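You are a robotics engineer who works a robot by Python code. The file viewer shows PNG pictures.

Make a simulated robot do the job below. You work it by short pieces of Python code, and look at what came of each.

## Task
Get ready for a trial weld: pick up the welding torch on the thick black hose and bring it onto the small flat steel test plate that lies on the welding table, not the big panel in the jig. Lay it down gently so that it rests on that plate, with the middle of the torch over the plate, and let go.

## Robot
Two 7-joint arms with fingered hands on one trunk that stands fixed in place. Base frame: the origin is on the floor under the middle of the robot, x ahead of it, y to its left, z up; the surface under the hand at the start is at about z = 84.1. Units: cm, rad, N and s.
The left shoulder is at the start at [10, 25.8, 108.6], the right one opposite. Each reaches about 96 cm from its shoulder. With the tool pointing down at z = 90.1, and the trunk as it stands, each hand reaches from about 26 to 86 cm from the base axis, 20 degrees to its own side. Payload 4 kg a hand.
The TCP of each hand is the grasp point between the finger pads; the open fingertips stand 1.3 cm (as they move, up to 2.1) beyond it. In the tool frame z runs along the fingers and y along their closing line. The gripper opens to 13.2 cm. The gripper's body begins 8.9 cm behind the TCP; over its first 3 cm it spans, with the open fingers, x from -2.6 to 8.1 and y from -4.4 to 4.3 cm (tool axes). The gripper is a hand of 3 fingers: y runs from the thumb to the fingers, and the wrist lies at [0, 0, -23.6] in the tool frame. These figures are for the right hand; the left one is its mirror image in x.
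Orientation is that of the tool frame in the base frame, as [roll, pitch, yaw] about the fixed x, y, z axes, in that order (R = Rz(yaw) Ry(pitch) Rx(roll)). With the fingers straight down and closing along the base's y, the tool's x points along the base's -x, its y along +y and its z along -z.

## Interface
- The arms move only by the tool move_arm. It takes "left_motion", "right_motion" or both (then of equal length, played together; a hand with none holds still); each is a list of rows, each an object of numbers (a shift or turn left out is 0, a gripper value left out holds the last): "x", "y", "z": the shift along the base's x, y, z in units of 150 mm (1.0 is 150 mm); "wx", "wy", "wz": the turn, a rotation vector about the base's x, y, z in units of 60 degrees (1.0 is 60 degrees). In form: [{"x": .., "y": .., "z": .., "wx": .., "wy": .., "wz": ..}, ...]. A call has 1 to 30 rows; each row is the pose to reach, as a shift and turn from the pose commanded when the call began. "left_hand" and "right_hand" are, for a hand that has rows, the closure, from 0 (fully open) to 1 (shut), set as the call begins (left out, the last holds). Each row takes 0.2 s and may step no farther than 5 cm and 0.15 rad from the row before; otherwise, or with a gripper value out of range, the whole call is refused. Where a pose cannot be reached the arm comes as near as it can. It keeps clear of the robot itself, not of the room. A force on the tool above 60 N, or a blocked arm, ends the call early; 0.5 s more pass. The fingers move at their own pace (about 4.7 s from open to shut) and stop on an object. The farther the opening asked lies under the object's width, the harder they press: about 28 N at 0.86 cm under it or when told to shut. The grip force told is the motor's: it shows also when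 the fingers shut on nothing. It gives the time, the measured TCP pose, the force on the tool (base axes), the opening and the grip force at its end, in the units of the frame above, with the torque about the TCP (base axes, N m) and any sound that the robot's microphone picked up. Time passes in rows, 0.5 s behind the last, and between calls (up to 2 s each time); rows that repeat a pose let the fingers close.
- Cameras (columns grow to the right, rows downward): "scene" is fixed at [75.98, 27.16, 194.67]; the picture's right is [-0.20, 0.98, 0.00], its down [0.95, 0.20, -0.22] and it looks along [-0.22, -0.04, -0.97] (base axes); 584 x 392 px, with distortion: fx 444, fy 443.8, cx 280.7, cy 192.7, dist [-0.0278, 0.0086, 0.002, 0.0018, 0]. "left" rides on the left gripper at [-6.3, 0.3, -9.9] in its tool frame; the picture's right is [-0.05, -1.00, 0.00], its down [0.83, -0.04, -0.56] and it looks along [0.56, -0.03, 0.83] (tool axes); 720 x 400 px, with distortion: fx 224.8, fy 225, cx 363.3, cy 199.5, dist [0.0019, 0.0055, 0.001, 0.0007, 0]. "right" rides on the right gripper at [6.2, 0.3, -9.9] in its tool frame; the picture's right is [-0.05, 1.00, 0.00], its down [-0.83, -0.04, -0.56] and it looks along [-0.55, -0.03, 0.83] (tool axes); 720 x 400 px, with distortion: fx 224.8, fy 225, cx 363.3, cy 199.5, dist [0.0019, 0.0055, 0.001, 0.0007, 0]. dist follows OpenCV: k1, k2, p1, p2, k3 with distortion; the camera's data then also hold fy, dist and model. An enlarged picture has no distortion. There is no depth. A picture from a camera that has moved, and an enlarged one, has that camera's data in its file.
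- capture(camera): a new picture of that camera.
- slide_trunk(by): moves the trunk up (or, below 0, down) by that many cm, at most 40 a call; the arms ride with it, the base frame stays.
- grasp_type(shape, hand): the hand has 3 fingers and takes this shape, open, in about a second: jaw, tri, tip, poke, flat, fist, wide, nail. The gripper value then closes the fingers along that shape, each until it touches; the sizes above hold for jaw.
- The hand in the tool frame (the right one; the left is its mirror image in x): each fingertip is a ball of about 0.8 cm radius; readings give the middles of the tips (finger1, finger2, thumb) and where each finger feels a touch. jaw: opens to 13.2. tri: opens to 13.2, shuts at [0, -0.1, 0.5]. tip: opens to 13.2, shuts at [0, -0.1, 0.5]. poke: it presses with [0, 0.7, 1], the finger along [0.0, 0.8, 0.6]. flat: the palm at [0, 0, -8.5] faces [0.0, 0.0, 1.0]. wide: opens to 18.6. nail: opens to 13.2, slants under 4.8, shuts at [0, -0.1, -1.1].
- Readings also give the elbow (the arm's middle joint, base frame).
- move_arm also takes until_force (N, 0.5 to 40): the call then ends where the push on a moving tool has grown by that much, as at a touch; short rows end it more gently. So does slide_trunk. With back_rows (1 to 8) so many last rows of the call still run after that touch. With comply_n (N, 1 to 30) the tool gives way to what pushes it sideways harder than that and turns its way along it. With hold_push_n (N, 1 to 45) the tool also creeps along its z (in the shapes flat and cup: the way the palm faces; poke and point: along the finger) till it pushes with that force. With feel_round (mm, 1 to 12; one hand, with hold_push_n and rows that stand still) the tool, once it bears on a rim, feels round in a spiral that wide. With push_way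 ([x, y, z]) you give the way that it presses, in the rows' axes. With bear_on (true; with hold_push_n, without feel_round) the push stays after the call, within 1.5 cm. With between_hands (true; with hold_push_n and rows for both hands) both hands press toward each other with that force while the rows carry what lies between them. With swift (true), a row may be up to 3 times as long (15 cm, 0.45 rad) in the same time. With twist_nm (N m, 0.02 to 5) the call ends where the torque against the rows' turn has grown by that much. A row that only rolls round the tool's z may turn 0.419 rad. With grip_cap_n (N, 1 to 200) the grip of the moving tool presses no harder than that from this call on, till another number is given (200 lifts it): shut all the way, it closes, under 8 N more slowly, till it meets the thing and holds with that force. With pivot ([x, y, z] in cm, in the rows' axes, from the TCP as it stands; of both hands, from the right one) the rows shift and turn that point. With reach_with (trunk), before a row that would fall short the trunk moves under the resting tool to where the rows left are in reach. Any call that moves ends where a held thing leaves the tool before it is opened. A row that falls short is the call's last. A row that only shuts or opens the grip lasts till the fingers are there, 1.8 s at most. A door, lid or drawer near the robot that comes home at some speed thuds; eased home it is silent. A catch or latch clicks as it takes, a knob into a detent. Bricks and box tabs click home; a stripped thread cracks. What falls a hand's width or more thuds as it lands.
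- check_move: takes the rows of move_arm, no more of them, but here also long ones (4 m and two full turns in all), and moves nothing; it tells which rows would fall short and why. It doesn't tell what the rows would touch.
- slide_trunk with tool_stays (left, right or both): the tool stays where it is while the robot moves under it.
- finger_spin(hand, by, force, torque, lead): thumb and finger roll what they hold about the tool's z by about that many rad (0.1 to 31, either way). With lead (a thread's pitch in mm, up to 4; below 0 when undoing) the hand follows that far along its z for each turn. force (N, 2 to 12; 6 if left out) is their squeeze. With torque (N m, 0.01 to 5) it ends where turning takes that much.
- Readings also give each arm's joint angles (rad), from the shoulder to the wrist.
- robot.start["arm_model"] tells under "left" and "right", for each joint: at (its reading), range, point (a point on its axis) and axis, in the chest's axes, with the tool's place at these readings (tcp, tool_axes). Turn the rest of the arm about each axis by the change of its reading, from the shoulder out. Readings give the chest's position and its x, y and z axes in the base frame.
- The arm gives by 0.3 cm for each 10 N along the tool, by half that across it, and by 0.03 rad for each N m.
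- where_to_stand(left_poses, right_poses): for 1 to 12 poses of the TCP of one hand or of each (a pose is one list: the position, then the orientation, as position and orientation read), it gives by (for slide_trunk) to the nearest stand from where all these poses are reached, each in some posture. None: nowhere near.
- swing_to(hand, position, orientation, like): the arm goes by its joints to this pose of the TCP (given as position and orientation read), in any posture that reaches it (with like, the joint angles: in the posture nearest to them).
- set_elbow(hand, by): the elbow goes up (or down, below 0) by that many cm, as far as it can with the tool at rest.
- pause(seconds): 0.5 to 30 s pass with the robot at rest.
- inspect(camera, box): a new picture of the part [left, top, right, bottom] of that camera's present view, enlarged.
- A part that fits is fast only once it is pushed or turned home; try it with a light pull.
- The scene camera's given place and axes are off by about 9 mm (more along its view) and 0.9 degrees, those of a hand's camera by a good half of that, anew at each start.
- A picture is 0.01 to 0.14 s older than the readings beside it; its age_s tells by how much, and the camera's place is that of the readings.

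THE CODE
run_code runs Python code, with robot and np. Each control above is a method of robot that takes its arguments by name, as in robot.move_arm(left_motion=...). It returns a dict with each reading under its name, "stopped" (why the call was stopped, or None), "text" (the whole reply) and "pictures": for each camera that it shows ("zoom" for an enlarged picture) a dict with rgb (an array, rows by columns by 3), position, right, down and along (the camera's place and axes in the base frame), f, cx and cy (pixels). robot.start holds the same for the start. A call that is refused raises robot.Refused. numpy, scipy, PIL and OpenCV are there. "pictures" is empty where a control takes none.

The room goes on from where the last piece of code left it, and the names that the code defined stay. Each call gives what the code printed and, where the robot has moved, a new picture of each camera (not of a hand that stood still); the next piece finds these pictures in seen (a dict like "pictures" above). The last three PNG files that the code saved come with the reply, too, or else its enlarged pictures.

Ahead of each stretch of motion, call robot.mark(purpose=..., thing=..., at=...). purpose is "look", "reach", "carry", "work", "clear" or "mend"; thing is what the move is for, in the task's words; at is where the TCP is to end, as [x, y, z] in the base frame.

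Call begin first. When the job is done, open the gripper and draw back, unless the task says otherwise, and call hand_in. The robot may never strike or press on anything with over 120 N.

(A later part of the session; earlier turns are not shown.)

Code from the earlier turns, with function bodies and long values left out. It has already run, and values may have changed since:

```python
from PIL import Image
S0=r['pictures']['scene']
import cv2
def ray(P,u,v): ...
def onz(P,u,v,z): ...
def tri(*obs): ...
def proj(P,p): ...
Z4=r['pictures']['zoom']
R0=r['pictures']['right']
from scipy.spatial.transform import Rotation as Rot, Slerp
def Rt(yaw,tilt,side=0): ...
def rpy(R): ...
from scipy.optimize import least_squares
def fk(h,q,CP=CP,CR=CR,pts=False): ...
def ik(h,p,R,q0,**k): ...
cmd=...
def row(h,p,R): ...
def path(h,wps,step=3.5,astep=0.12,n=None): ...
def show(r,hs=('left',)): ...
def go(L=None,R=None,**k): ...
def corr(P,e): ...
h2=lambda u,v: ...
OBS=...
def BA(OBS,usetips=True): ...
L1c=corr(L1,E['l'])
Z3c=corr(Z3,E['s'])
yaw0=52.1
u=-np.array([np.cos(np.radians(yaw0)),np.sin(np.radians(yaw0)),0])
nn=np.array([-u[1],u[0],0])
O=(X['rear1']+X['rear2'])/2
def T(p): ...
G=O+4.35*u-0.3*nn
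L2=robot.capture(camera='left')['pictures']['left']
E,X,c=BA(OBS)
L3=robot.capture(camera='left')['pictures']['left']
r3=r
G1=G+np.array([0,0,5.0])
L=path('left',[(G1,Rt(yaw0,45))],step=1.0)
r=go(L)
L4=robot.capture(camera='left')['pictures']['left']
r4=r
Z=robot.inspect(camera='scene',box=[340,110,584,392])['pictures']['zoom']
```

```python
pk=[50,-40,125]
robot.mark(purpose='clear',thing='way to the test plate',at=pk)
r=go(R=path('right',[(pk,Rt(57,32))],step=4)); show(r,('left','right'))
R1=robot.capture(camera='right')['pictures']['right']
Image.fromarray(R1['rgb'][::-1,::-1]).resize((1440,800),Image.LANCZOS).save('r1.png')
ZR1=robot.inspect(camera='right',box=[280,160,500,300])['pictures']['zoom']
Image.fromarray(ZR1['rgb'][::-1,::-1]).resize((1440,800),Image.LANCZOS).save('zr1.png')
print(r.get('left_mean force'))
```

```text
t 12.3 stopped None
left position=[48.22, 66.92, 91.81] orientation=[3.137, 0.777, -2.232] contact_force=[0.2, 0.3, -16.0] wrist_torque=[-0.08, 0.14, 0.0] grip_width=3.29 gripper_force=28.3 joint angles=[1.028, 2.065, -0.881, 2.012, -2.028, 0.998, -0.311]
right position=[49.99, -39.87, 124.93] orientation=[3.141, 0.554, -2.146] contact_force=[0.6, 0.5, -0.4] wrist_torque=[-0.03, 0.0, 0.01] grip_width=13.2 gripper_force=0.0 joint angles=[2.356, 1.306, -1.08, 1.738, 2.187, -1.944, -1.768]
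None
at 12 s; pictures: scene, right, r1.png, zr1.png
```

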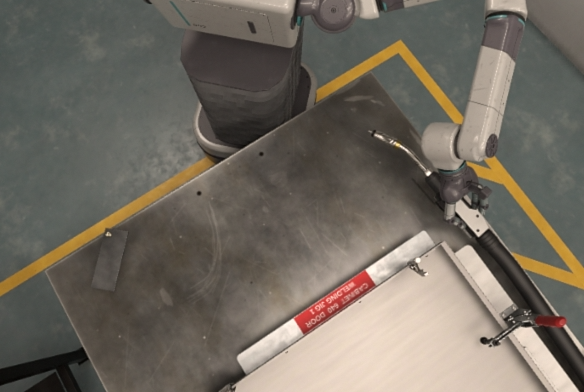

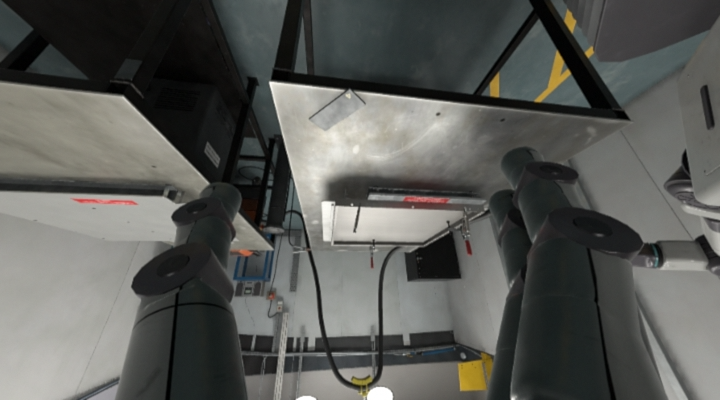

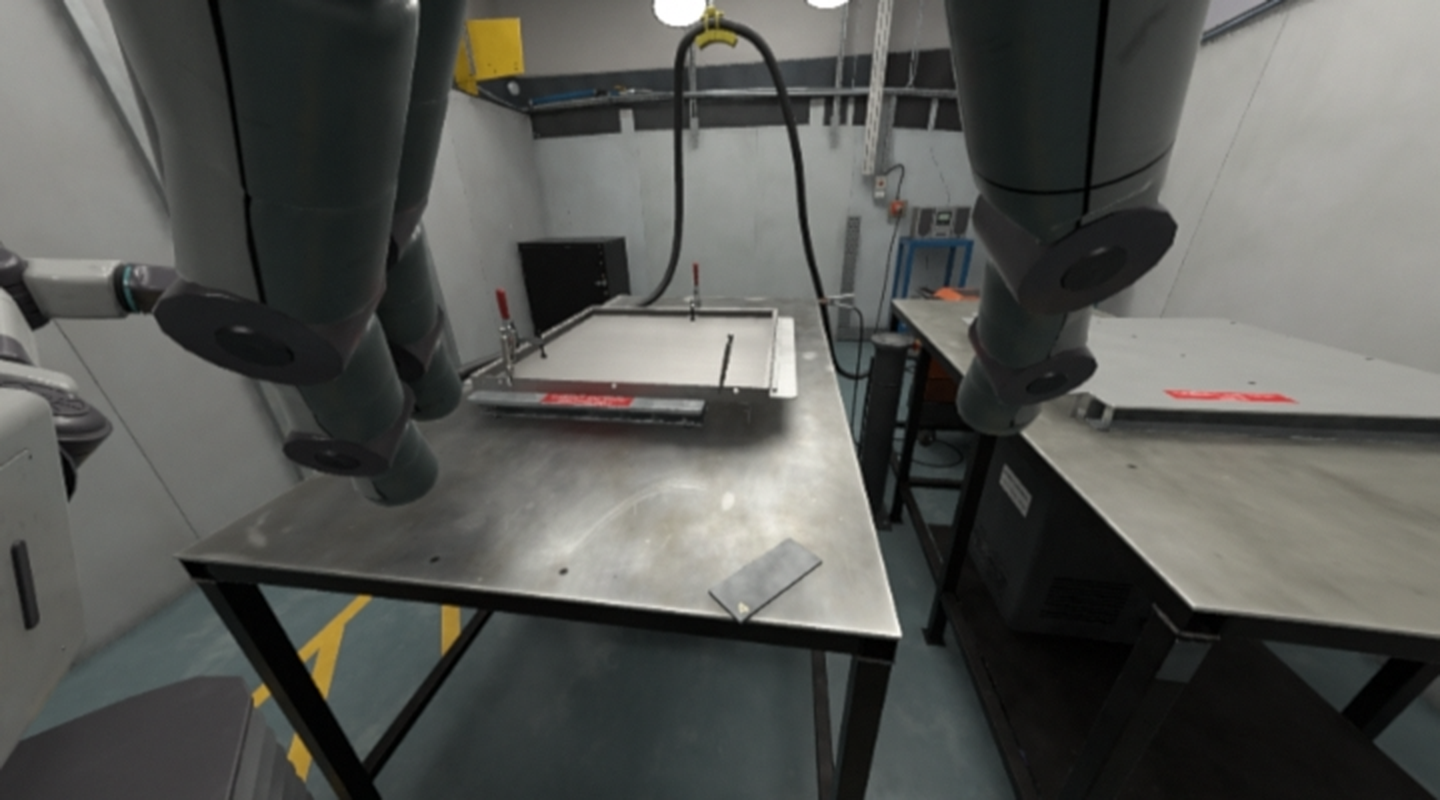

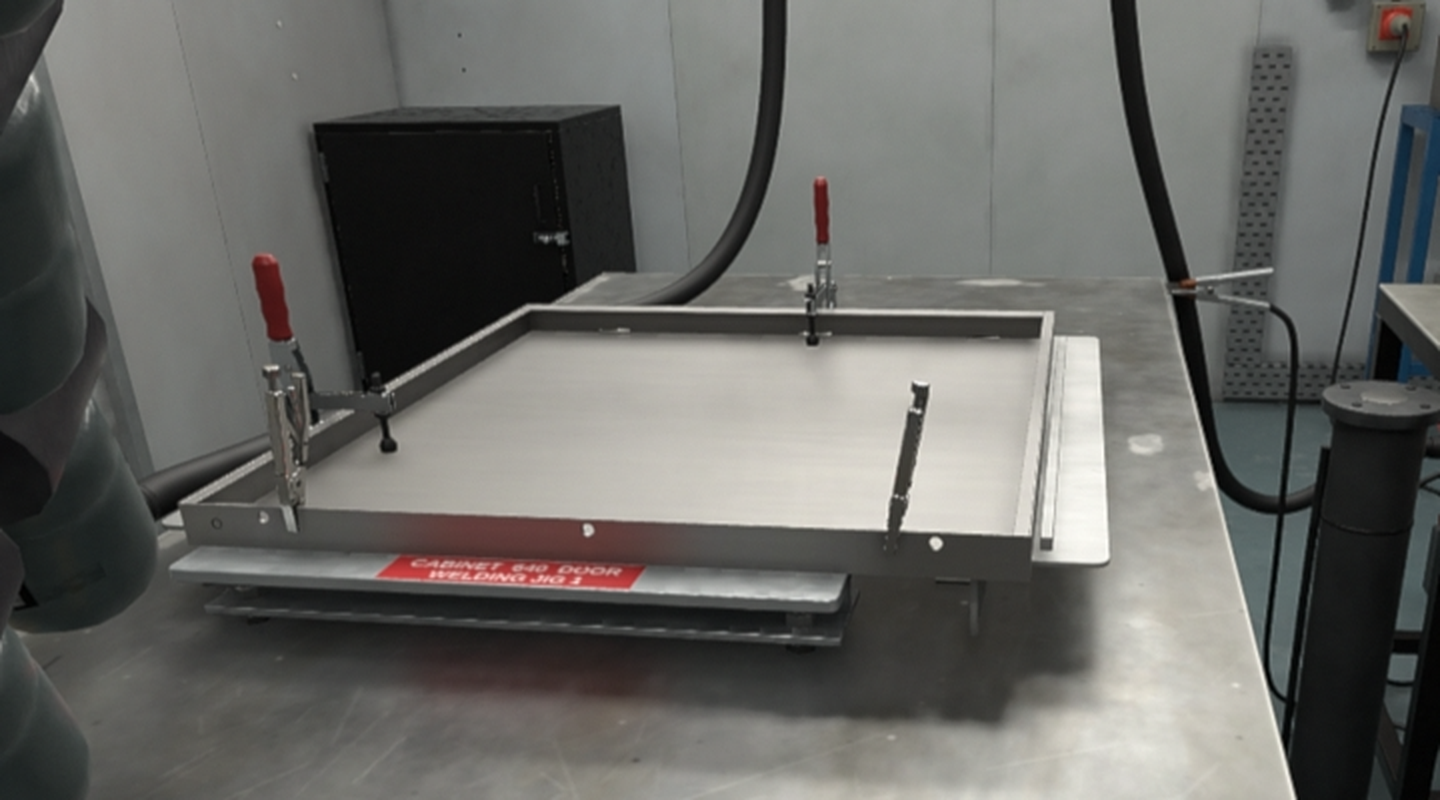

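```python
fl=lambda u,v:(719-(u/2-.25),399-(v/2-.25))
ZR2=robot.inspect(camera='right',box=[290,220,440,400])['pictures']['zoom']
Image.fromarray(ZR2['rgb'][::-1,::-1]).resize((1440,800),Image.LANCZOS).save('zr2.png')
ZR3=robot.inspect(camera='right',box=[310,340,420,400])['pictures']['zoom']
Image.fromarray(ZR3['rgb'][::-1,::-1]).save('zr3.png')
ZR4=robot.inspect(camera='right',box=[260,65,460,145])['pictures']['zoom']
Image.fromarray(ZR4['rgb'][::-1,::-1]).resize((1440,800),Image.LANCZOS).save('zr4.png')
print(ZR1['rgb'].shape,ZR2['rgb'].shape,ZR4['rgb'].shape)
ZR1c=corr(ZR1,E['r']);Z4c=corr(Z4,E['s']);R1c=corr(R1,E['r']);S0c=corr(S0,E['s']);R0c=corr(R0,E['r'])
print('red top',tri((ZR1c,*fl(264,256)),(Z4c,*h2(1022,396))))
print('red bottom',tri((ZR1c,*fl(281,340)),(Z4c,*h2(885,386))))
print('spindle top',tri((ZR1c,*fl(376,372)),(Z4c,*h2(667,514))))
print('spindle foot',tri((ZR1c,*fl(389,448)),(Z4c,*h2(585,497))))
print('pliers top',tri((ZR1c,*fl(271,367)),(Z4c,*h2(224,54))))
print('panel corner',tri((ZR1c,*fl(180,503)),(Z3c,*h2(499,623))))
print('pliers2 top',tri((ZR1c,*fl(920,384)),(R0c,*h2(963,712))),'base',onz(ZR1c,*fl(893,535),94.4))
print('panel corners',[onz(ZR1c,*fl(*uv),94.4) for uv in [(180,503),(1032,537),(1053,312),(528,305)]])
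print('far clamp foot',onz(ZR1c,*fl(812,343),91))
print('table corners',[onz(ZR1c,*fl(*uv),84.1) for uv in [(606,272),(1165,278)]])
print('hose touch',onz(ZR1c,*fl(650,305),86.3))
```

```text
(399, 720, 3) (399, 720, 3) (399, 720, 3)
red top (array([ 68.53,  79.89, 109.04]), [0.27, 0.27])
red bottom (array([ 68.5 ,  79.63, 101.34]), [0.39, 0.39])
spindle top (array([74.8 , 73.48, 98.46]), [0.28, 0.28])
spindle foot (array([74.76, 73.73, 90.94]), [0.3, 0.3])
pliers top (array([ 62.25,  52.67, 105.52]), [0.21, 0.21])
panel corner (array([54.94, 61.38, 93.93]), [0.2, 0.2])
pliers2 top (array([ 96.65,  19.66, 104.02]), [1.0, 1.0]) base [94.34 19.61 94.4 ]
panel corners [array([54.63, 60.13, 94.4 ]), array([101.75,  13.14,  94.4 ]), array([150.04,  62.51,  94.4 ]), array([103.34, 109.28,  94.4 ])]
far clamp foot [127.39  80.49  91.  ]
table corners [array([142.12, 171.58,  84.1 ]), array([211.93, 100.5 ,  84.1 ])]
hose touch [131.35 132.3   86.3 ]
at 12 s; pictures: zr2.png, zr3.png, zr4.png
```

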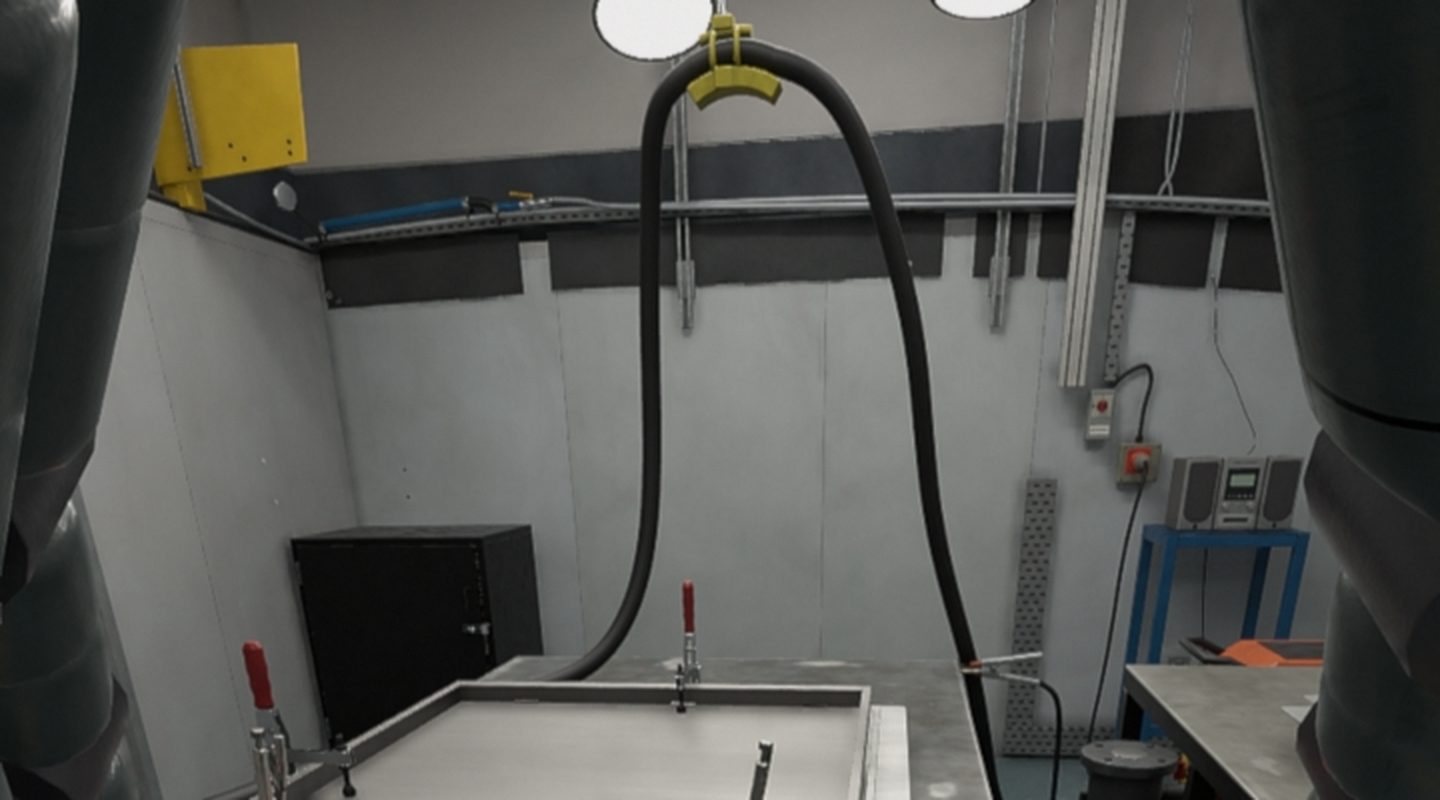

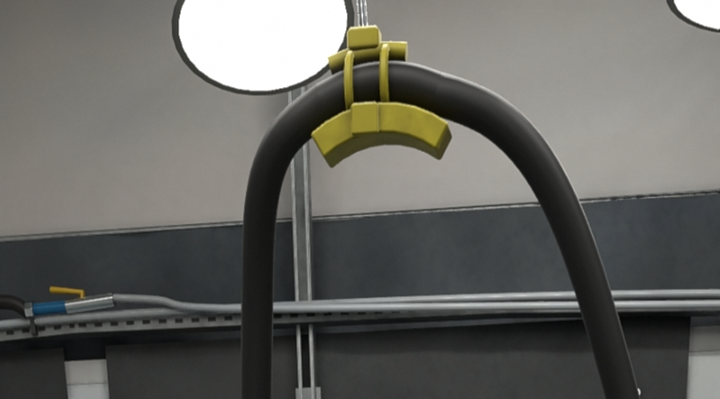

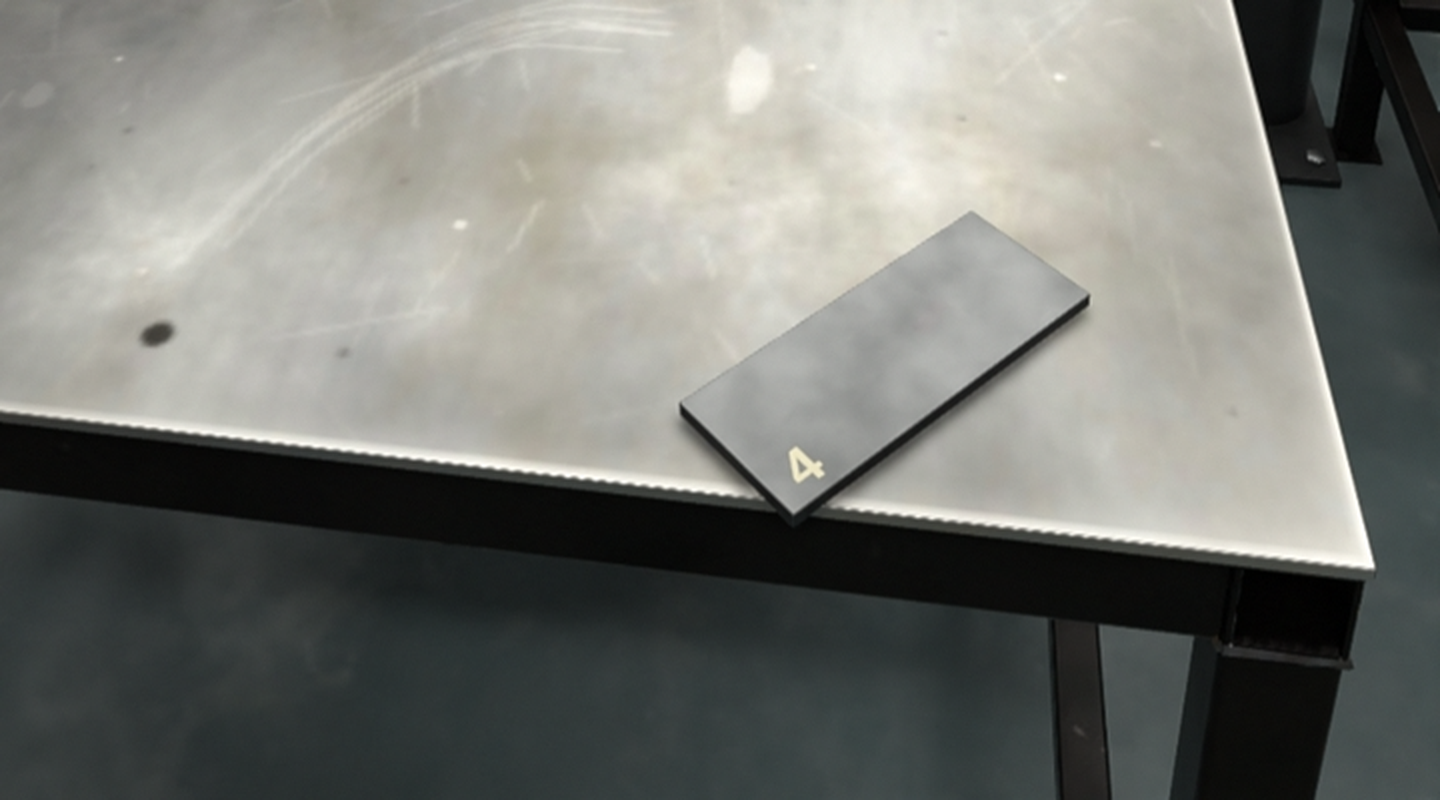

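```python
a=onz(L1c,*h2(685,120),86.2);b=onz(L1c,*h2(753,125),86.2);print('hose dia',np.linalg.norm(a-b))
a=onz(Z4c,*h2(905,455),86.1);b=onz(Z4c,*h2(968,405),86.1);print('hose dia',np.linalg.norm(a-b))
ZR5=robot.inspect(camera='right',box=[350,230,440,300])['pictures']['zoom']
ZR6=robot.inspect(camera='right',box=[340,285,430,350])['pictures']['zoom']
im=np.vstack([z['rgb'][::-1,::-1] for z in (ZR3,ZR6,ZR5)]);Image.fromarray(im).save('st.png')
def width(P,v,u0,u1):
    g=P['rgb'][::-1,::-1].astype(float).mean(2)[v-1:v+2].mean(0)[u0:u1];bg=(g[:4].mean()+g[-4:].mean())/2;i=np.where(g<(bg+45)/2)[0]
    ul,ur=u0+i[0]-.5,u0+i[-1]+.5;H,W=P['rgb'].shape[:2];Pc=corr(P,E['r'])
    o,d1=ray(Pc,W-1-ul,H-1-v);o,d2=ray(Pc,W-1-ur,H-1-v);ang=np.arccos(d1@d2);D=3.8/ang
    return ul,ur,D,o+D*(d1+d2)/2
for v in (240,260,280): print(width(ZR3,v,225,284))
```

```text
hose dia 3.661945239472499
hose dia 3.644061728820315
(np.float64(242.5), np.float64(283.5), np.float64(169.64678914241074), array([133.97,  91.63, 163.73]))
(np.float64(242.5), np.float64(283.5), np.float64(168.56897693474966), array([133.49,  91.03, 162.04]))
(np.float64(242.5), np.float64(283.5), np.float64(167.50474704322417), array([133.01,  90.43, 160.35]))
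at 12 s; pictures: st.png
```

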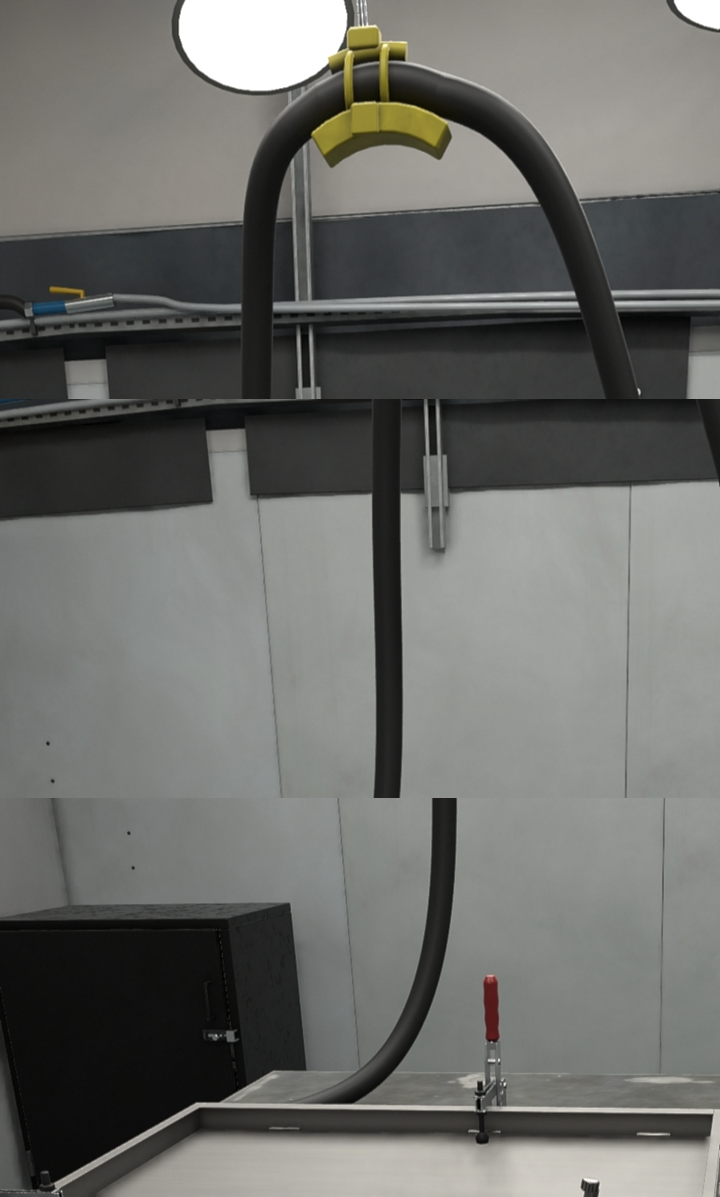

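```python
def width(P,v,uc,dia=3.65):
    g=P['rgb'][::-1,::-1].astype(float).mean(2)[v-2:v+3].mean(0);H,W=P['rgb'].shape[:2];e=[]
    for sg in(-1,1):
        th=(g[uc+sg*21]+g[uc+sg*8])/2;i=uc+sg*8
        while g[i+sg]<th:i+=sg
        e.append(i+sg*(th-g[i])/(g[i+sg]-g[i]))
    Pc=corr(P,E['r']);o,d1=ray(Pc,W-1-e[0],H-1-v);o,d2=ray(Pc,W-1-e[1],H-1-v);D=dia/np.arccos(d1@d2)
    return round(e[1]-e[0],1),round(D),o+D*(d1+d2)/2
print(width(ZR3,210,260))
for v in (130,200,260,330,380): print(width(ZR6,v,387))
for v in (10,60): print(width(ZR5,v,443))
ZR2c=corr(ZR2,E['r'])
for uv in [(725,50),(680,75),(655,130),(650,300),(650,480),(635,600),(600,660),(560,680)]:
    o,d=ray(ZR2c,*fl(*uv));print(uv,[o+d*h/np.hypot(*d[:2]) for h in (200,220,240)])
```

```text
(np.float64(32.7), 207, array([153.06, 121.78, 173.78]))
(np.float64(27.9), 211, array([155.57, 129.29, 149.58]))
(np.float64(27.4), 210, array([155.31, 129.42, 141.42]))
(np.float64(26.8), 210, array([155.5 , 130.17, 134.2 ]))
(np.float64(26.1), 212, array([155.92, 131.66, 125.4 ]))
(np.float64(26.0), 211, array([154.74, 130.81, 118.96]))
(np.float64(24.4), 210, array([155.31, 130.44, 127.07]))
(np.float64(24.0), 211, array([155.06, 131.08, 120.1 ]))
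(725, 50) [array([162.17, 113.26, 184.98]), array([173.94, 129.42, 190.5 ]), array([185.72, 145.59, 196.01])]
(680, 75) [array([156.22, 117.43, 181.96]), array([167.41, 134.01, 187.17]), array([178.59, 150.59, 192.38])]
(655, 130) [array([152.58, 119.83, 174.84]), array([163.39, 136.65, 179.34]), array([174.21, 153.47, 183.85])]
(650, 300) [array([150.78, 120.97, 150.93]), array([161.41, 137.91, 153.04]), array([172.05, 154.84, 155.15])]
(650, 480) [array([149.43, 121.81, 122.25]), array([159.93, 138.83, 121.49]), array([170.44, 155.85, 120.73])]
(635, 600) [array([145.95, 123.91, 100.95]), array([156.11, 141.14,  98.06]), array([166.26, 158.37,  95.17])]
(600, 660) [array([139.38, 127.62,  89.8 ]), array([148.88, 145.22,  85.8 ]), array([158.38, 162.82,  81.8 ])]
(560, 680) [array([132.17, 131.32,  86.32]), array([140.95, 149.29,  81.97]), array([149.73, 167.26,  77.62])]
at 12 s; pictures: none, as the robot has not moved
```

```python
from scipy.optimize import minimize
import time
# torch pose from hand camera (torch frame: s, n, z ; origin rear, axis height)
TP={k:np.r_[T(X[k])[:2],2.35] for k in ('bolt1','bolt2','bolt3','rear1','rear2')}
TP['n1']=np.array([6.16,-1.17,2.35]);TP['n2']=np.array([11.23,-1.14,2.35])
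RT0=np.array([u,nn,[0,0,1]]).T;PT0=O+np.array([0,0,86.4])
def pose(r): return np.array(r['left_position']),Rot.from_euler('xyz',r['left_orientation']).as_matrix()
p3,R3=pose(r3);relR0=R3.T@RT0;relp0=R3.T@(PT0-p3)
def torchpose(P,r,pts):
    p,R=pose(r);Pc=corr(P,E['l']);Ra=R@relR0;pa=p+R@relp0;g=np.array([4,-.3,0])
    def mk(x): Rx=Ra@Rot.from_rotvec(x[3:]).as_matrix();return pa+Ra@(g+x[:3])-Rx@g,Rx
    def f(x):
        a,b=mk(x);return np.r_[np.concatenate([proj(Pc,a+b@TP[k])-h2(*uv) for k,uv in pts.items()]),x[3]*30]
    s=least_squares(f,np.zeros(6));print('slip',s.x[:3],'rot',np.degrees(s.x[3:]),'cost',round(s.cost,1));return mk(s.x)
torchpose(L3,r3,dict(bolt2=(672,319),bolt3=(788,212),rear1=(826,168),rear2=(676,160),n1=(681,441),bolt1=(779,792)))
torchpose(L4,r4,dict(bolt2=(672.5,315),bolt3=(786,214.5),rear1=(823,175),rear2=(678,166),n1=(680,436),bolt1=(778,797)))
Zc=corr(Z,E['s'])
for th in (3,5,7,9):
    Rx=RT0@Rot.from_euler('y',-th,degrees=True).as_matrix();g=np.array([4,-.3,0])
    print(th,2*proj(Zc,PT0+RT0@g+[0,0,5.05]+Rx@(np.array([35.24,3.67,0])-g)))

ea=np.array([np.cos(np.radians(45.2)),np.sin(np.radians(45.2)),0]);eb=np.array([-ea[1],ea[0],0]);AB=np.array([ea,eb,[0,0,1]])
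print([AB@np.array(p) for p in [(55.1,61.3,0),(101.7,13.3,0),(150,62,0),(103.3,109.3,0),(81.4,-31.1,0),(11,39,0)]])
POSTS={'red':(68.5,79.8,109.0),'pl1':(62.2,52.7,105.5),'pl2':(96,19.6,104.5),'far':(133.5,86.7,109.0),'spindle':(74.8,73.5,98.5)}
```

```text
slip [ 0.05  0.02 -0.04] rot [ 0.87 -0.69 -0.05] cost 4.1
slip [ 0.04  0.02 -0.23] rot [ 0.63 -3.49 -0.31] cost 5.1
3 [556.62  64.72]
5 [559.6  60.8]
7 [562.93  57.12]
9 [566.62  53.71]
[array([82.32,  4.1 ,  0.  ]), array([ 81.1 , -62.79,   0.  ]), array([149.69, -62.75,   0.  ]), array([150.34,   3.72,   0.  ]), array([ 35.29, -79.67,   0.  ]), array([35.42, 19.68,  0.  ])]
at 12 s; pictures: none, as the robot has not moved
```

```python
RH=1.85
def boxd(Y,lo,hi):
    c=(np.array(lo)+hi)/2;h=(np.array(hi)-lo)/2;q=np.abs(Y-c)-h;o=np.maximum(q,0);do=np.linalg.norm(o,axis=1)
    n=o/np.maximum(do,1e-9)[:,None];ins=do==0
    if ins.any(): n[ins]=np.eye(3)[q[ins].argmax(1)]
    return do+np.minimum(q.max(1),0),(n*np.sign(Y-c))@AB
def contacts(Xp,posts):
    Y=Xp@AB.T;out=[(Xp[:,2]-84.1,np.tile([0,0,1.],(len(Xp),1))),boxd(Y,(82,-62.8,60),(150,4,93.8)),boxd(Y,(88,0,60),(146,9,90))]
    for k in posts:
        x,y,z=POSTS[k];d=Xp-np.c_[np.full(len(Xp),x),np.full(len(Xp),y),np.minimum(Xp[:,2],z-1.2)];l=np.linalg.norm(d,axis=1);out.append((l-1.4,d/l[:,None]))
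    return out
def relax(Xn,g,par,dirn=None,kp=0,ky=0,posts=(),mu=0.5,it=400):
    # node0 grasp, node1 relief end, last two fixed at the saddle. units cm, N
    w,EI,Wt,dc,L=par;N=len(Xn);l0=np.r_[8.5,np.full(N-2,L/(N-2))];ls=l0[-1];ks=15.;kc=3.
    Xp=Xn.copy();Xc=Xn.copy();Xc[0]=g;Xc[1]+=g-Xn[0]
    fn=sum(kc*np.maximum(RH-d,0) for d,n in contacts(Xp,posts));wt=np.full(N,w*ls);wt[0]=Wt*(1+dc/8.5);wt[1]=w*ls/2-Wt*dc/8.5
    def EG(Xc,full=False):
        e=np.diff(Xc,axis=0);l=np.linalg.norm(e,axis=1);t=e/l[:,None];En=.5*ks*((l-l0)**2).sum()+wt@Xc[:,2]
        dt=np.diff(t,axis=0);kb=np.full(N-2,EI/ls);kb[0]*=2;En+=.5*(kb*(dt**2).sum(1)).sum();gt=np.zeros_like(t);gt[1:]+=kb[:,None]*dt;gt[:-1]-=kb[:,None]*dt
        tq=(0,0)
        if dirn is not None:
            sd=np.cross([0,0,1],dirn);sd/=np.linalg.norm(sd);up=np.cross(dirn,sd);a=t[0]@up;b=t[0]@sd
            En+=.5*kp*a*a+.5*ky*b*b;gt[0]+=kp*a*up+ky*b*sd;tq=(-kp*a/100,ky*b/100)
        ge=(gt-t*(gt*t).sum(1)[:,None])/l[:,None]+ks*(l-l0)[:,None]*t;Gd=np.zeros_like(Xc);Gd[1:]+=ge;Gd[:-1]-=ge;Gd[:,2]+=wt
        for d,n in contacts(Xc,posts):
            pz=np.maximum(RH-d,0);En+=.5*kc*(pz**2).sum();Gd-=kc*pz[:,None]*n
        D=Xc-Xp;s=np.sqrt((D**2).sum(1)+.05);D2=D.copy();D2[:,2]=0;s=np.sqrt((D2**2).sum(1)+.05);En+=mu*fn@s;Gd+=(mu*fn/s)[:,None]*D2
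        return (En,Gd,tq) if full else (En,Gd)
    def f(x):
        Xc[1:-2]=x.reshape(-1,3);En,Gd=EG(Xc);return En,Gd[1:-2].ravel()
    s=minimize(f,Xc[1:-2].ravel(),jac=True,method='L-BFGS-B',options=dict(maxiter=it,ftol=1e-13,gtol=2e-3,maxcor=20));Xc[1:-2]=s.x.reshape(-1,3)
    En,Gd,tq=EG(Xc,True);t=Xc[1]-Xc[0]
    return Xc,-Gd[0],np.array(tq),np.degrees(np.arctan2(-t[2],np.hypot(*t[:2]))),np.degrees(np.arctan2(t[1],t[0]))
def hd(yaw,pitch): y,p=np.radians([yaw,pitch]);return np.array([np.cos(y)*np.cos(p),np.sin(y)*np.cos(p),-np.sin(p)])
g0=PT0+RT0@np.array([4,-.3,0])
pts=np.array([g0+8.5*hd(52,0),(64,85,86),(80,99,86),(100,118,86),(115,128,86),(130,132,86),(141,132,88),(151,132,99),(155,131,120),(155,128,150),(155,122,175),(158,119,183),(165,115,186)])
sarc=np.r_[0,np.cumsum(np.linalg.norm(np.diff(pts,axis=0),axis=1))];print(sarc[-1])
Xi=np.vstack([g0,np.array([np.interp(np.linspace(0,sarc[-1],45),sarc,pts[:,i]) for i in range(3)]).T])
def draw(P,Xs,cam,sc=2,flip=False):
    im=cv2.resize(np.ascontiguousarray(P['rgb']),None,fx=sc,fy=sc,interpolation=cv2.INTER_CUBIC);Pc=corr(P,E[cam])
    for Xn,col in zip(Xs,[(255,0,0),(0,255,0),(0,128,255),(255,255,0)]):
        for p in Xn:
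            q=(proj(Pc,p)+.5)*sc
            if np.abs(q).max()<5000: cv2.circle(im,tuple(map(int,q)),2,col,-1)
    return Image.fromarray(im[::-1,::-1] if flip else im)
t0=time.time();res=[]
for EI in (300,800,2000):
    par=(0.1,EI,10,6,sarc[-1]);Xn=Xi.copy()
    for k in range(3): Xn,*o=relax(Xn,g0,par,hd(52,0),3000,3000)
    for k in range(3): Xn,*o=relax(Xn,g0+[0,0,4.9],par,hd(52,3.5),3000,3000)
    print(EI,o,time.time()-t0);res.append(Xn)
draw(ZR2,res,'r',flip=True).save('m.png');draw(ZR1,res,'r',flip=True).save('m2.png')
```

```text
218.51581781321676
300 [array([  0.11,   0.39, -12.09]), array([-0.28,  0.03]), np.float64(2.96731879685159), np.float64(52.065514634258655)] 0.09498906135559082
800 [array([ -0.32,   0.12, -12.55]), array([-0.15,  0.09]), np.float64(3.2142091518670406), np.float64(52.173644328590605)] 0.19832777976989746
2000 [array([ -1.11,  -0.36, -13.03]), array([0.01, 0.2 ]), np.float64(3.516443911511882), np.float64(52.383130968604874)] 0.34046435356140137
at 12 s; pictures: m.png, m2.png
```

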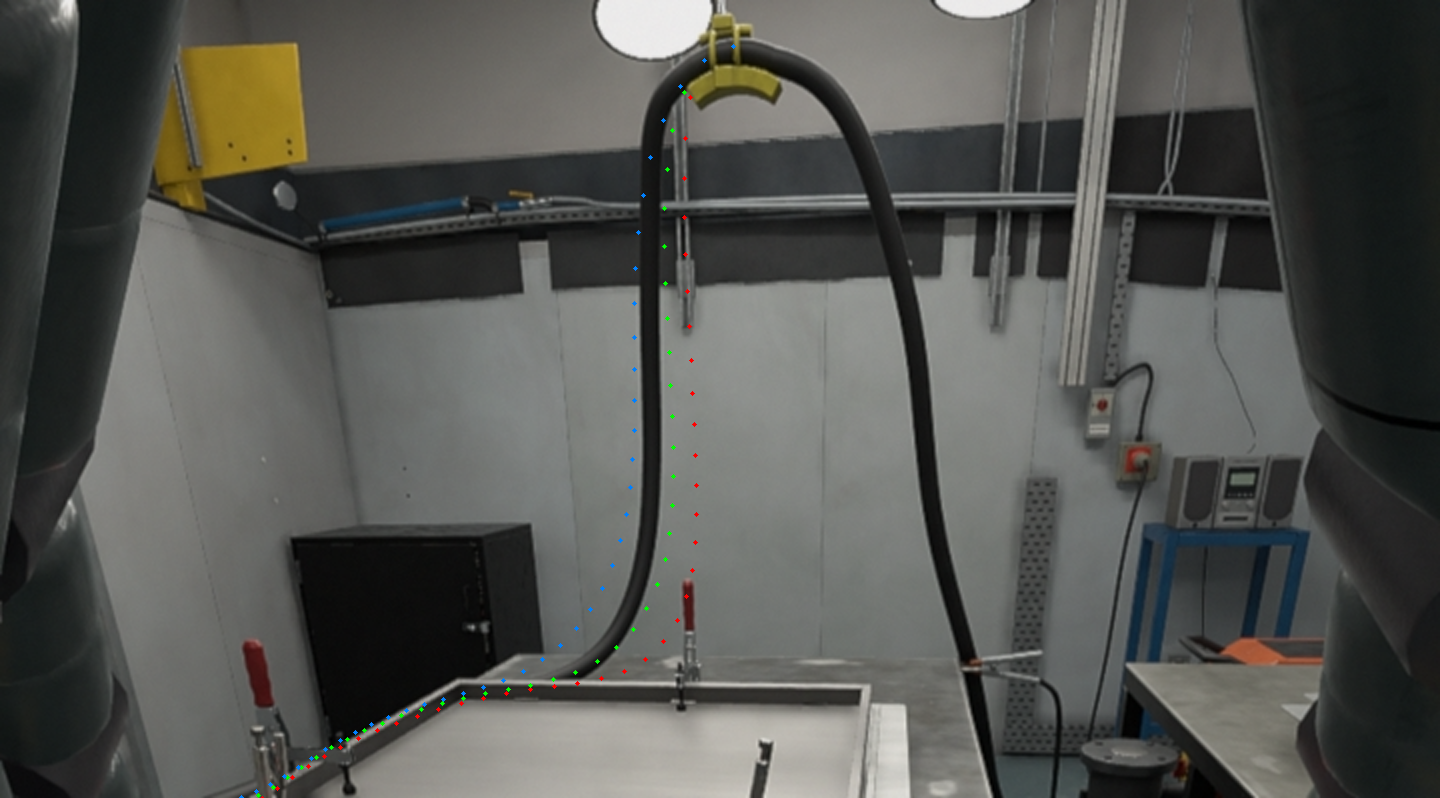

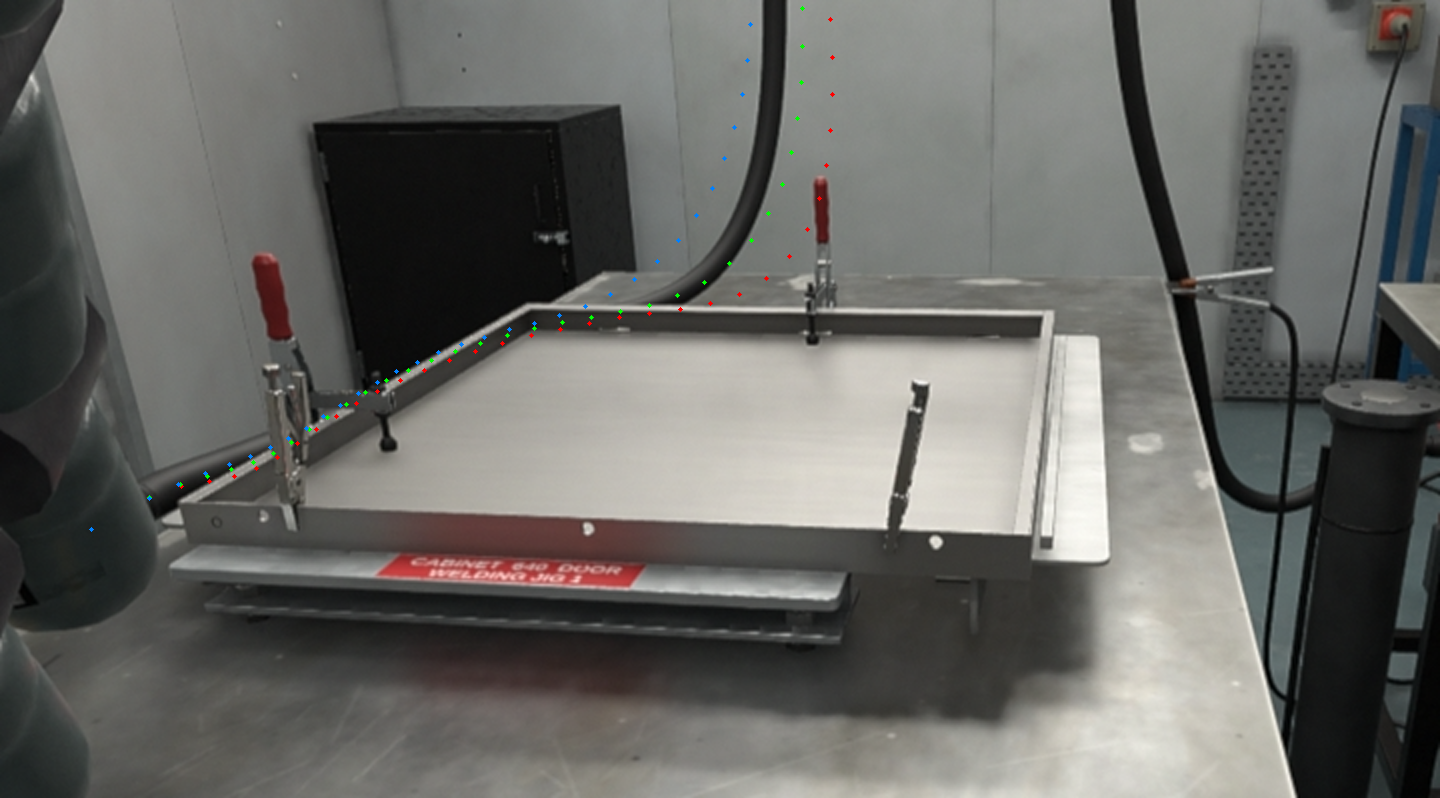

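```python
par=(0.13,1700,11.8,4.4,sarc[-1]);Xn=Xi.copy()
for k in range(3): Xn,*o=relax(Xn,g0,par,hd(52,0),3000,3000)
for k in range(3): Xn,*o=relax(Xn,g0+[0,0,4.9],par,hd(52,3.5),3000,3000)
print(o);Xstart=Xn.copy()
def clear(Xn):
    Xd=np.vstack([Xn[:-1]+(Xn[1:]-Xn[:-1])*f for f in (0,.25,.5,.75)]);out={}
    for k,(d,n) in zip(POSTS,contacts(Xd,list(POSTS))[3:]):
        i=d.argmin();out[k]=f"{d[i]-RH:.0f}{'U' if n[i,2]>.6 else ('L' if n[i]@eb>0 else 'R')}"
    return ' '.join(f'{k}:{v}' for k,v in out.items())
def sim(Xn,wps,par,step=4,posts=(),every=2):
    out=[];j=0
    for wp in wps:
        a=Xn[0].copy();wp=np.array(wp,float);n=int(np.ceil(np.linalg.norm(wp-a)/step))
        for i in range(1,n+1):
            g=a+(wp-a)*i/n
            for k in range(2): Xn,F,tq,pi,ya=relax(Xn,g,par,posts=posts)
            out.append(Xn);j+=1
            if j%every==0 or i==n: print(g.round(0),F.round(1),f'pitch {pi:.0f} yaw {ya:.0f} low',Xn[Xn[:,2].argmin()].round(0),clear(Xn))
    return out
o1=sim(Xstart,[(48,67,130),(46,60,145),(48,30,145),(55,-10,140),(70,-15,115),(81,-11,87.5)],par)
```

```text
[array([ -1.  ,  -0.27, -15.35]), array([0.15, 0.19]), np.float64(3.7856609334359925), np.float64(52.358464951271884)]
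[48. 67. 99.] [  0.3   0.9 -15.6] pitch 19 yaw 58 low [119. 135.  85.] red:7L pl1:17L pl2:64L far:46L spindle:16L
[ 48.  67. 107.] [  1.2   2.1 -16.6] pitch 28 yaw 57 low [119. 135.  85.] red:7L pl1:17L pl2:64L far:46L spindle:16L
[ 48.  67. 115.] [  1.8   2.7 -17.7] pitch 35 yaw 55 low [118. 134.  85.] red:6L pl1:19L pl2:65L far:46L spindle:15L
[ 48.  67. 122.] [  1.9   2.7 -18.5] pitch 43 yaw 53 low [111. 131.  85.] red:5L pl1:22L pl2:67L far:45L spindle:15L
[ 48.  67. 130.] [  1.9   2.5 -19.1] pitch 49 yaw 53 low [108. 128.  85.] red:5L pl1:24L pl2:68L far:44L spindle:15L
[ 47.  64. 136.] [  1.8   2.5 -19.7] pitch 54 yaw 52 low [104. 123.  85.] red:4L pl1:23L pl2:67L far:40L spindle:13L
[ 46.  61. 142.] [  1.8   2.4 -20.3] pitch 58 yaw 52 low [101. 117.  85.] red:2L pl1:22L pl2:65L far:37L spindle:12L
[ 46.  60. 145.] [  1.8   2.3 -20.6] pitch 60 yaw 51 low [ 99. 114.  85.] red:2L pl1:21L pl2:64L far:35L spindle:11L
[ 46.  56. 145.] [  1.9   2.6 -20.7] pitch 59 yaw 54 low [ 98. 112.  85.] red:0L pl1:18L pl2:62L far:34L spindle:9L
[ 47.  49. 145.] [  2.4   3.7 -21.5] pitch 55 yaw 58 low [ 97. 111.  85.] red:-2L pl1:15L pl2:58L far:34L spindle:7L
[ 47.  41. 145.] [  2.2   4.5 -21.9] pitch 53 yaw 64 low [ 93. 108.  85.] red:-3L pl1:11L pl2:55L far:33L spindle:6L
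[ 48.  34. 145.] [  2.1   5.1 -21.8] pitch 50 yaw 67 low [ 89. 106.  86.] red:-3R pl1:7L pl2:51L far:32L spindle:5L
[ 48.  30. 145.] [  2.3   6.1 -22.4] pitch 48 yaw 69 low [ 89. 105.  86.] red:-3R pl1:6U pl2:50L far:32L spindle:5L
[ 49.  26. 145.] [  2.6   7.2 -23.1] pitch 46 yaw 70 low [ 93. 108.  86.] red:-2R pl1:5U pl2:48L far:32L spindle:5L
[ 50.  19. 144.] [  2.3   7.5 -22.7] pitch 43 yaw 73 low [ 89. 105.  86.] red:-2R pl1:1U pl2:45L far:31L spindle:4L
[ 51.  12. 143.] [  2.6  10.2 -24. ] pitch 40 yaw 76 low [ 88. 104.  87.] red:-2R pl1:-1U pl2:42L far:31L spindle:3L
[ 52.   5. 142.] [  1.6   6.8 -21.3] pitch 41 yaw 77 low [85. 95. 92.] red:2R pl1:-1R pl2:38L far:28L spindle:0L
[ 54.  -3. 141.] [  1.3   4.1 -19.9] pitch 47 yaw 72 low [85. 74. 95.] red:14R pl1:7R pl2:30L far:19L spindle:5R
[ 55. -10. 140.] [  1.5   4.4 -20. ] pitch 45 yaw 71 low [87. 68. 95.] red:19R pl1:12R pl2:25L far:16L spindle:10R
[ 59. -11. 134.] [  0.7   2.8 -18.4] pitch 45 yaw 75 low [83. 58. 95.] red:20R pl1:13R pl2:24L far:15L spindle:11R
[ 62. -12. 128.] [  0.1   1.4 -17. ] pitch 44 yaw 81 low [76. 45. 95.] red:21R pl1:13R pl2:23L far:15L spindle:12R
[ 66. -14. 121.] [ -0.3   0.1 -15.9] pitch 42 yaw 89 low [73. 36. 95.] red:21R pl1:13R pl2:23L far:14L spindle:12R
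[ 70. -15. 115.] [ -0.4  -0.5 -15.6] pitch 38 yaw 96 low [70. 26. 92.] red:22R pl1:13R pl2:23L far:14L spindle:13R
[ 73. -14. 108.] [ -0.4  -1.9 -15.1] pitch 37 yaw 104 low [69. 23. 89.] red:22R pl1:13R pl2:24L far:14L spindle:13R
[ 76. -13. 101.] [ -0.3  -2.7 -14.9] pitch 33 yaw 113 low [68. 19. 86.] red:22R pl1:12R pl2:25L far:13L spindle:13R
[ 78. -12.  94.] [  0.1  -3.7 -14.8] pitch 19 yaw 122 low [66. 16. 86.] red:23R pl1:12R pl2:27L far:13L spindle:14R
[ 81. -11.  88.] [  0.3  -3.7 -15.1] pitch 3 yaw 129 low [67. 12. 86.] red:23R pl1:11R pl2:27L far:13L spindle:14R
at 12 s; pictures: none, as the robot has not moved
```

```python
def sim2(Xn,wps,par,step=4,posts=(),mu=0.5):
    mn=np.full(5,99.);Fm=0;out=[]
    for wp in wps:
        a=Xn[0].copy();wp=np.array(wp,float);n=int(np.ceil(np.linalg.norm(wp-a)/step))
        for i in range(1,n+1):
            g=a+(wp-a)*i/n
            for k in range(2): Xn,F,tq,pi,ya=relax(Xn,g,par,posts=posts,mu=mu)
            Xd=np.vstack([Xn[:-1]+(Xn[1:]-Xn[:-1])*f for f in (0,.25,.5,.75)])
            mn=np.minimum(mn,[d.min()-RH for d,nn_ in contacts(Xd,list(POSTS))[3:]]);Fm=max(Fm,np.linalg.norm(F));out.append((Xn,F,pi,ya))
    return mn,Fm,out
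t0=time.time()
for wps in [[(48,67,130),(48,60,160),(50,30,160),(55,-10,155)],
            [(48,67,130),(48,60,170),(50,30,170),(55,-10,160)],
            [(55,70,130),(58,62,150),(62,35,150),(62,0,145)],
            [(58,72,125),(64,64,140),(70,40,140),(70,5,135)],
            [(40,62,115),(25,55,145),(25,25,150),(40,-10,145)],
            [(35,60,115),(15,55,150),(20,25,155),(40,-10,150)],
            [(40,62,115),(30,55,155),(32,25,160),(45,-10,150)]]:
    mn,Fm,out=sim2(Xstart,wps,par);print(wps,mn,round(Fm,1),clear(out[-1][0]),round(time.time()-t0))
```

```text
[(48, 67, 130), (48, 60, 160), (50, 30, 160), (55, -10, 155)] [-3.09  2.53 19.53  9.9  -0.27] 25.5 red:29R pl1:20R pl2:20L far:10L spindle:20R 3
[(48, 67, 130), (48, 60, 170), (50, 30, 170), (55, -10, 160)] [-2.33  4.7  17.3   7.94  0.86] 26.1 red:32R pl1:22R pl2:17L far:8L spindle:23R 6
[(55, 70, 130), (58, 62, 150), (62, 35, 150), (62, 0, 145)] [-2.1   3.36 25.68 20.03 -2.19] 24.5 red:15R pl1:10R pl2:26L far:20L spindle:7R 8
[(58, 72, 125), (64, 64, 140), (70, 40, 140), (70, 5, 135)] [ 0.61  4.85 28.36 31.08 -2.47] 25.8 red:1R pl1:5R pl2:28L far:31L spindle:0L 10
[(40, 62, 115), (25, 55, 145), (25, 25, 150), (40, -10, 145)] [-1.88 -1.25 30.09 13.35  1.73] 26.6 red:21R pl1:10R pl2:30L far:13L spindle:12R 12
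[(35, 60, 115), (15, 55, 150), (20, 25, 155), (40, -10, 150)] [-2.83 -2.65 27.89 11.99  1.62] 26.4 red:24R pl1:12R pl2:28L far:12L spindle:15R 15
[(40, 62, 115), (30, 55, 155), (32, 25, 160), (45, -10, 150)] [-1.84 -0.38 25.98 11.73  2.73] 26.3 red:24R pl1:14R pl2:26L far:12L spindle:15R 17
at 12 s; pictures: none, as the robot has not moved
```

```python
t0=time.time()
for wps in [[(56,72,125),(64,66,150),(72,45,150),(68,20,150),(60,-5,140)],
            [(56,72,125),(62,66,160),(68,45,160),(66,20,160),(58,-5,145)],
            [(56,72,125),(66,70,145),(76,48,145),(74,20,145),(62,-5,135)],
            [(58,75,120),(68,73,135),(80,52,135),(78,20,135),(64,-5,130)],
            [(56,72,125),(66,70,160),(74,48,160),(72,20,155),(62,-5,135)],
            ]:
    mn,Fm,out=sim2(Xstart,wps,par);print(wps,mn,round(Fm,1),clear(out[-1][0]),round(time.time()-t0))
def Rtorch(yaw,pitch,roll=0):
    return Rot.from_euler('z',yaw+180,degrees=True).as_matrix()@Rot.from_euler('y',-pitch,degrees=True).as_matrix()@Rot.from_euler('x',roll,degrees=True).as_matrix()
relR=relR0@Rot.from_euler('y',-3.3,degrees=True).as_matrix();relg=relp0+relR0@np.array([4,-.3,-.2])
def hand(g,yaw,pitch,roll=0):
    R=Rtorch(yaw,pitch,roll)@relR.T;return np.array(g,float)-R@relg,R
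print(hand(g0+[0,0,4.9],52.1,3.5),cmd['left'])
for g,ya,pi in [((66,70,145),55,62),((76,48,145),80,60),((74,20,145),85,52),((62,-5,135),78,45)]:
    for roll in (-90,-60,-30,0,30,60,90):
        p,R=hand(g,ya,pi,roll);w=p-23.6*R[:,2];print(g,roll,w.round(0),round(np.linalg.norm(w-[10,25.8,108.6])),round(np.linalg.norm(w-[4,25.8,138])))
```

```text
[(56, 72, 125), (64, 66, 150), (72, 45, 150), (68, 20, 150), (60, -5, 140)] [ 2.18  3.83 25.14 18.93 -2.53] 25.2 red:16R pl1:11R pl2:25L far:19L spindle:8R 2
[(56, 72, 125), (62, 66, 160), (68, 45, 160), (66, 20, 160), (58, -5, 145)] [ 2.53  7.45 23.71 16.12 -1.03] 24.8 red:21R pl1:14R pl2:24L far:16L spindle:12R 5
[(56, 72, 125), (66, 70, 145), (76, 48, 145), (74, 20, 145), (62, -5, 135)] [ 2.78  4.29 28.54 29.1  -3.15] 24.5 red:4R pl1:4R pl2:29L far:29L spindle:-2L 7
[(58, 75, 120), (68, 73, 135), (80, 52, 135), (78, 20, 135), (64, -5, 130)] [ 2.99  4.55 26.78 29.24 -3.16] 25.2 red:4R pl1:5R pl2:27L far:29L spindle:-2L 9
[(56, 72, 125), (66, 70, 160), (74, 48, 160), (72, 20, 155), (62, -5, 135)] [ 3.35  7.03 24.57 20.62 -1.29] 25.9 red:15R pl1:10R pl2:25L far:21L spindle:6R 12
(array([48.14, 66.95, 91.88]), array([[-0.44, -0.79,  0.43],
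       [-0.56,  0.61,  0.56],
       [-0.7 ,  0.01, -0.71]])) (array([48.26, 66.92, 91.65]), array([[-0.43, -0.79,  0.43],
       [-0.56,  0.61,  0.56],
       [-0.71,  0.  , -0.71]]))
(66, 70, 145) -90 [ 74.  54. 161.] 88 79
(66, 70, 145) -60 [ 77.  61. 165.] 94 85
(66, 70, 145) -30 [ 75.  69. 168.] 98 88
(66, 70, 145) 0 [ 69.  75. 169.] 98 87
(66, 70, 145) 30 [ 62.  78. 168.] 94 83
(66, 70, 145) 60 [ 54.  77. 165.] 88 76
(66, 70, 145) 90 [ 48.  72. 161.] 80 68
(76, 48, 145) -90 [ 90.  36. 161.] 96 90
(76, 48, 145) -60 [ 90.  44. 165.] 99 91
(76, 48, 145) -30 [ 85.  50. 168.] 98 89
(76, 48, 145) 0 [ 77.  53. 169.] 94 84
(76, 48, 145) 30 [ 69.  53. 168.] 87 76
(76, 48, 145) 60 [ 62.  49. 165.] 80 68
(76, 48, 145) 90 [ 58.  42. 161.] 73 61
(74, 20, 145) -90 [ 89.   7. 159.] 96 90
(74, 20, 145) -60 [ 88.  14. 164.] 96 88
(74, 20, 145) -30 [ 82.  19. 168.] 94 84
(74, 20, 145) 0 [ 74.  22. 169.] 88 77
(74, 20, 145) 30 [ 66.  21. 168.] 82 69
(74, 20, 145) 60 [ 60.  17. 164.] 75 62
(74, 20, 145) 90 [ 57.  10. 159.] 71 59
(62, -5, 135) -90 [ 75. -21. 148.] 89 86
(62, -5, 135) -60 [ 74. -15. 153.] 88 83
(62, -5, 135) -30 [ 69.  -9. 158.] 85 77
(62, -5, 135) 0 [ 62.  -6. 159.] 79 69
(62, -5, 135) 30 [ 54.  -6. 158.] 73 62
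(62, -5, 135) 60 [ 47.  -9. 154.] 68 57
(62, -5, 135) 90 [ 43. -14. 148.] 65 57
at 12 s; pictures: none, as the robot has not moved
```

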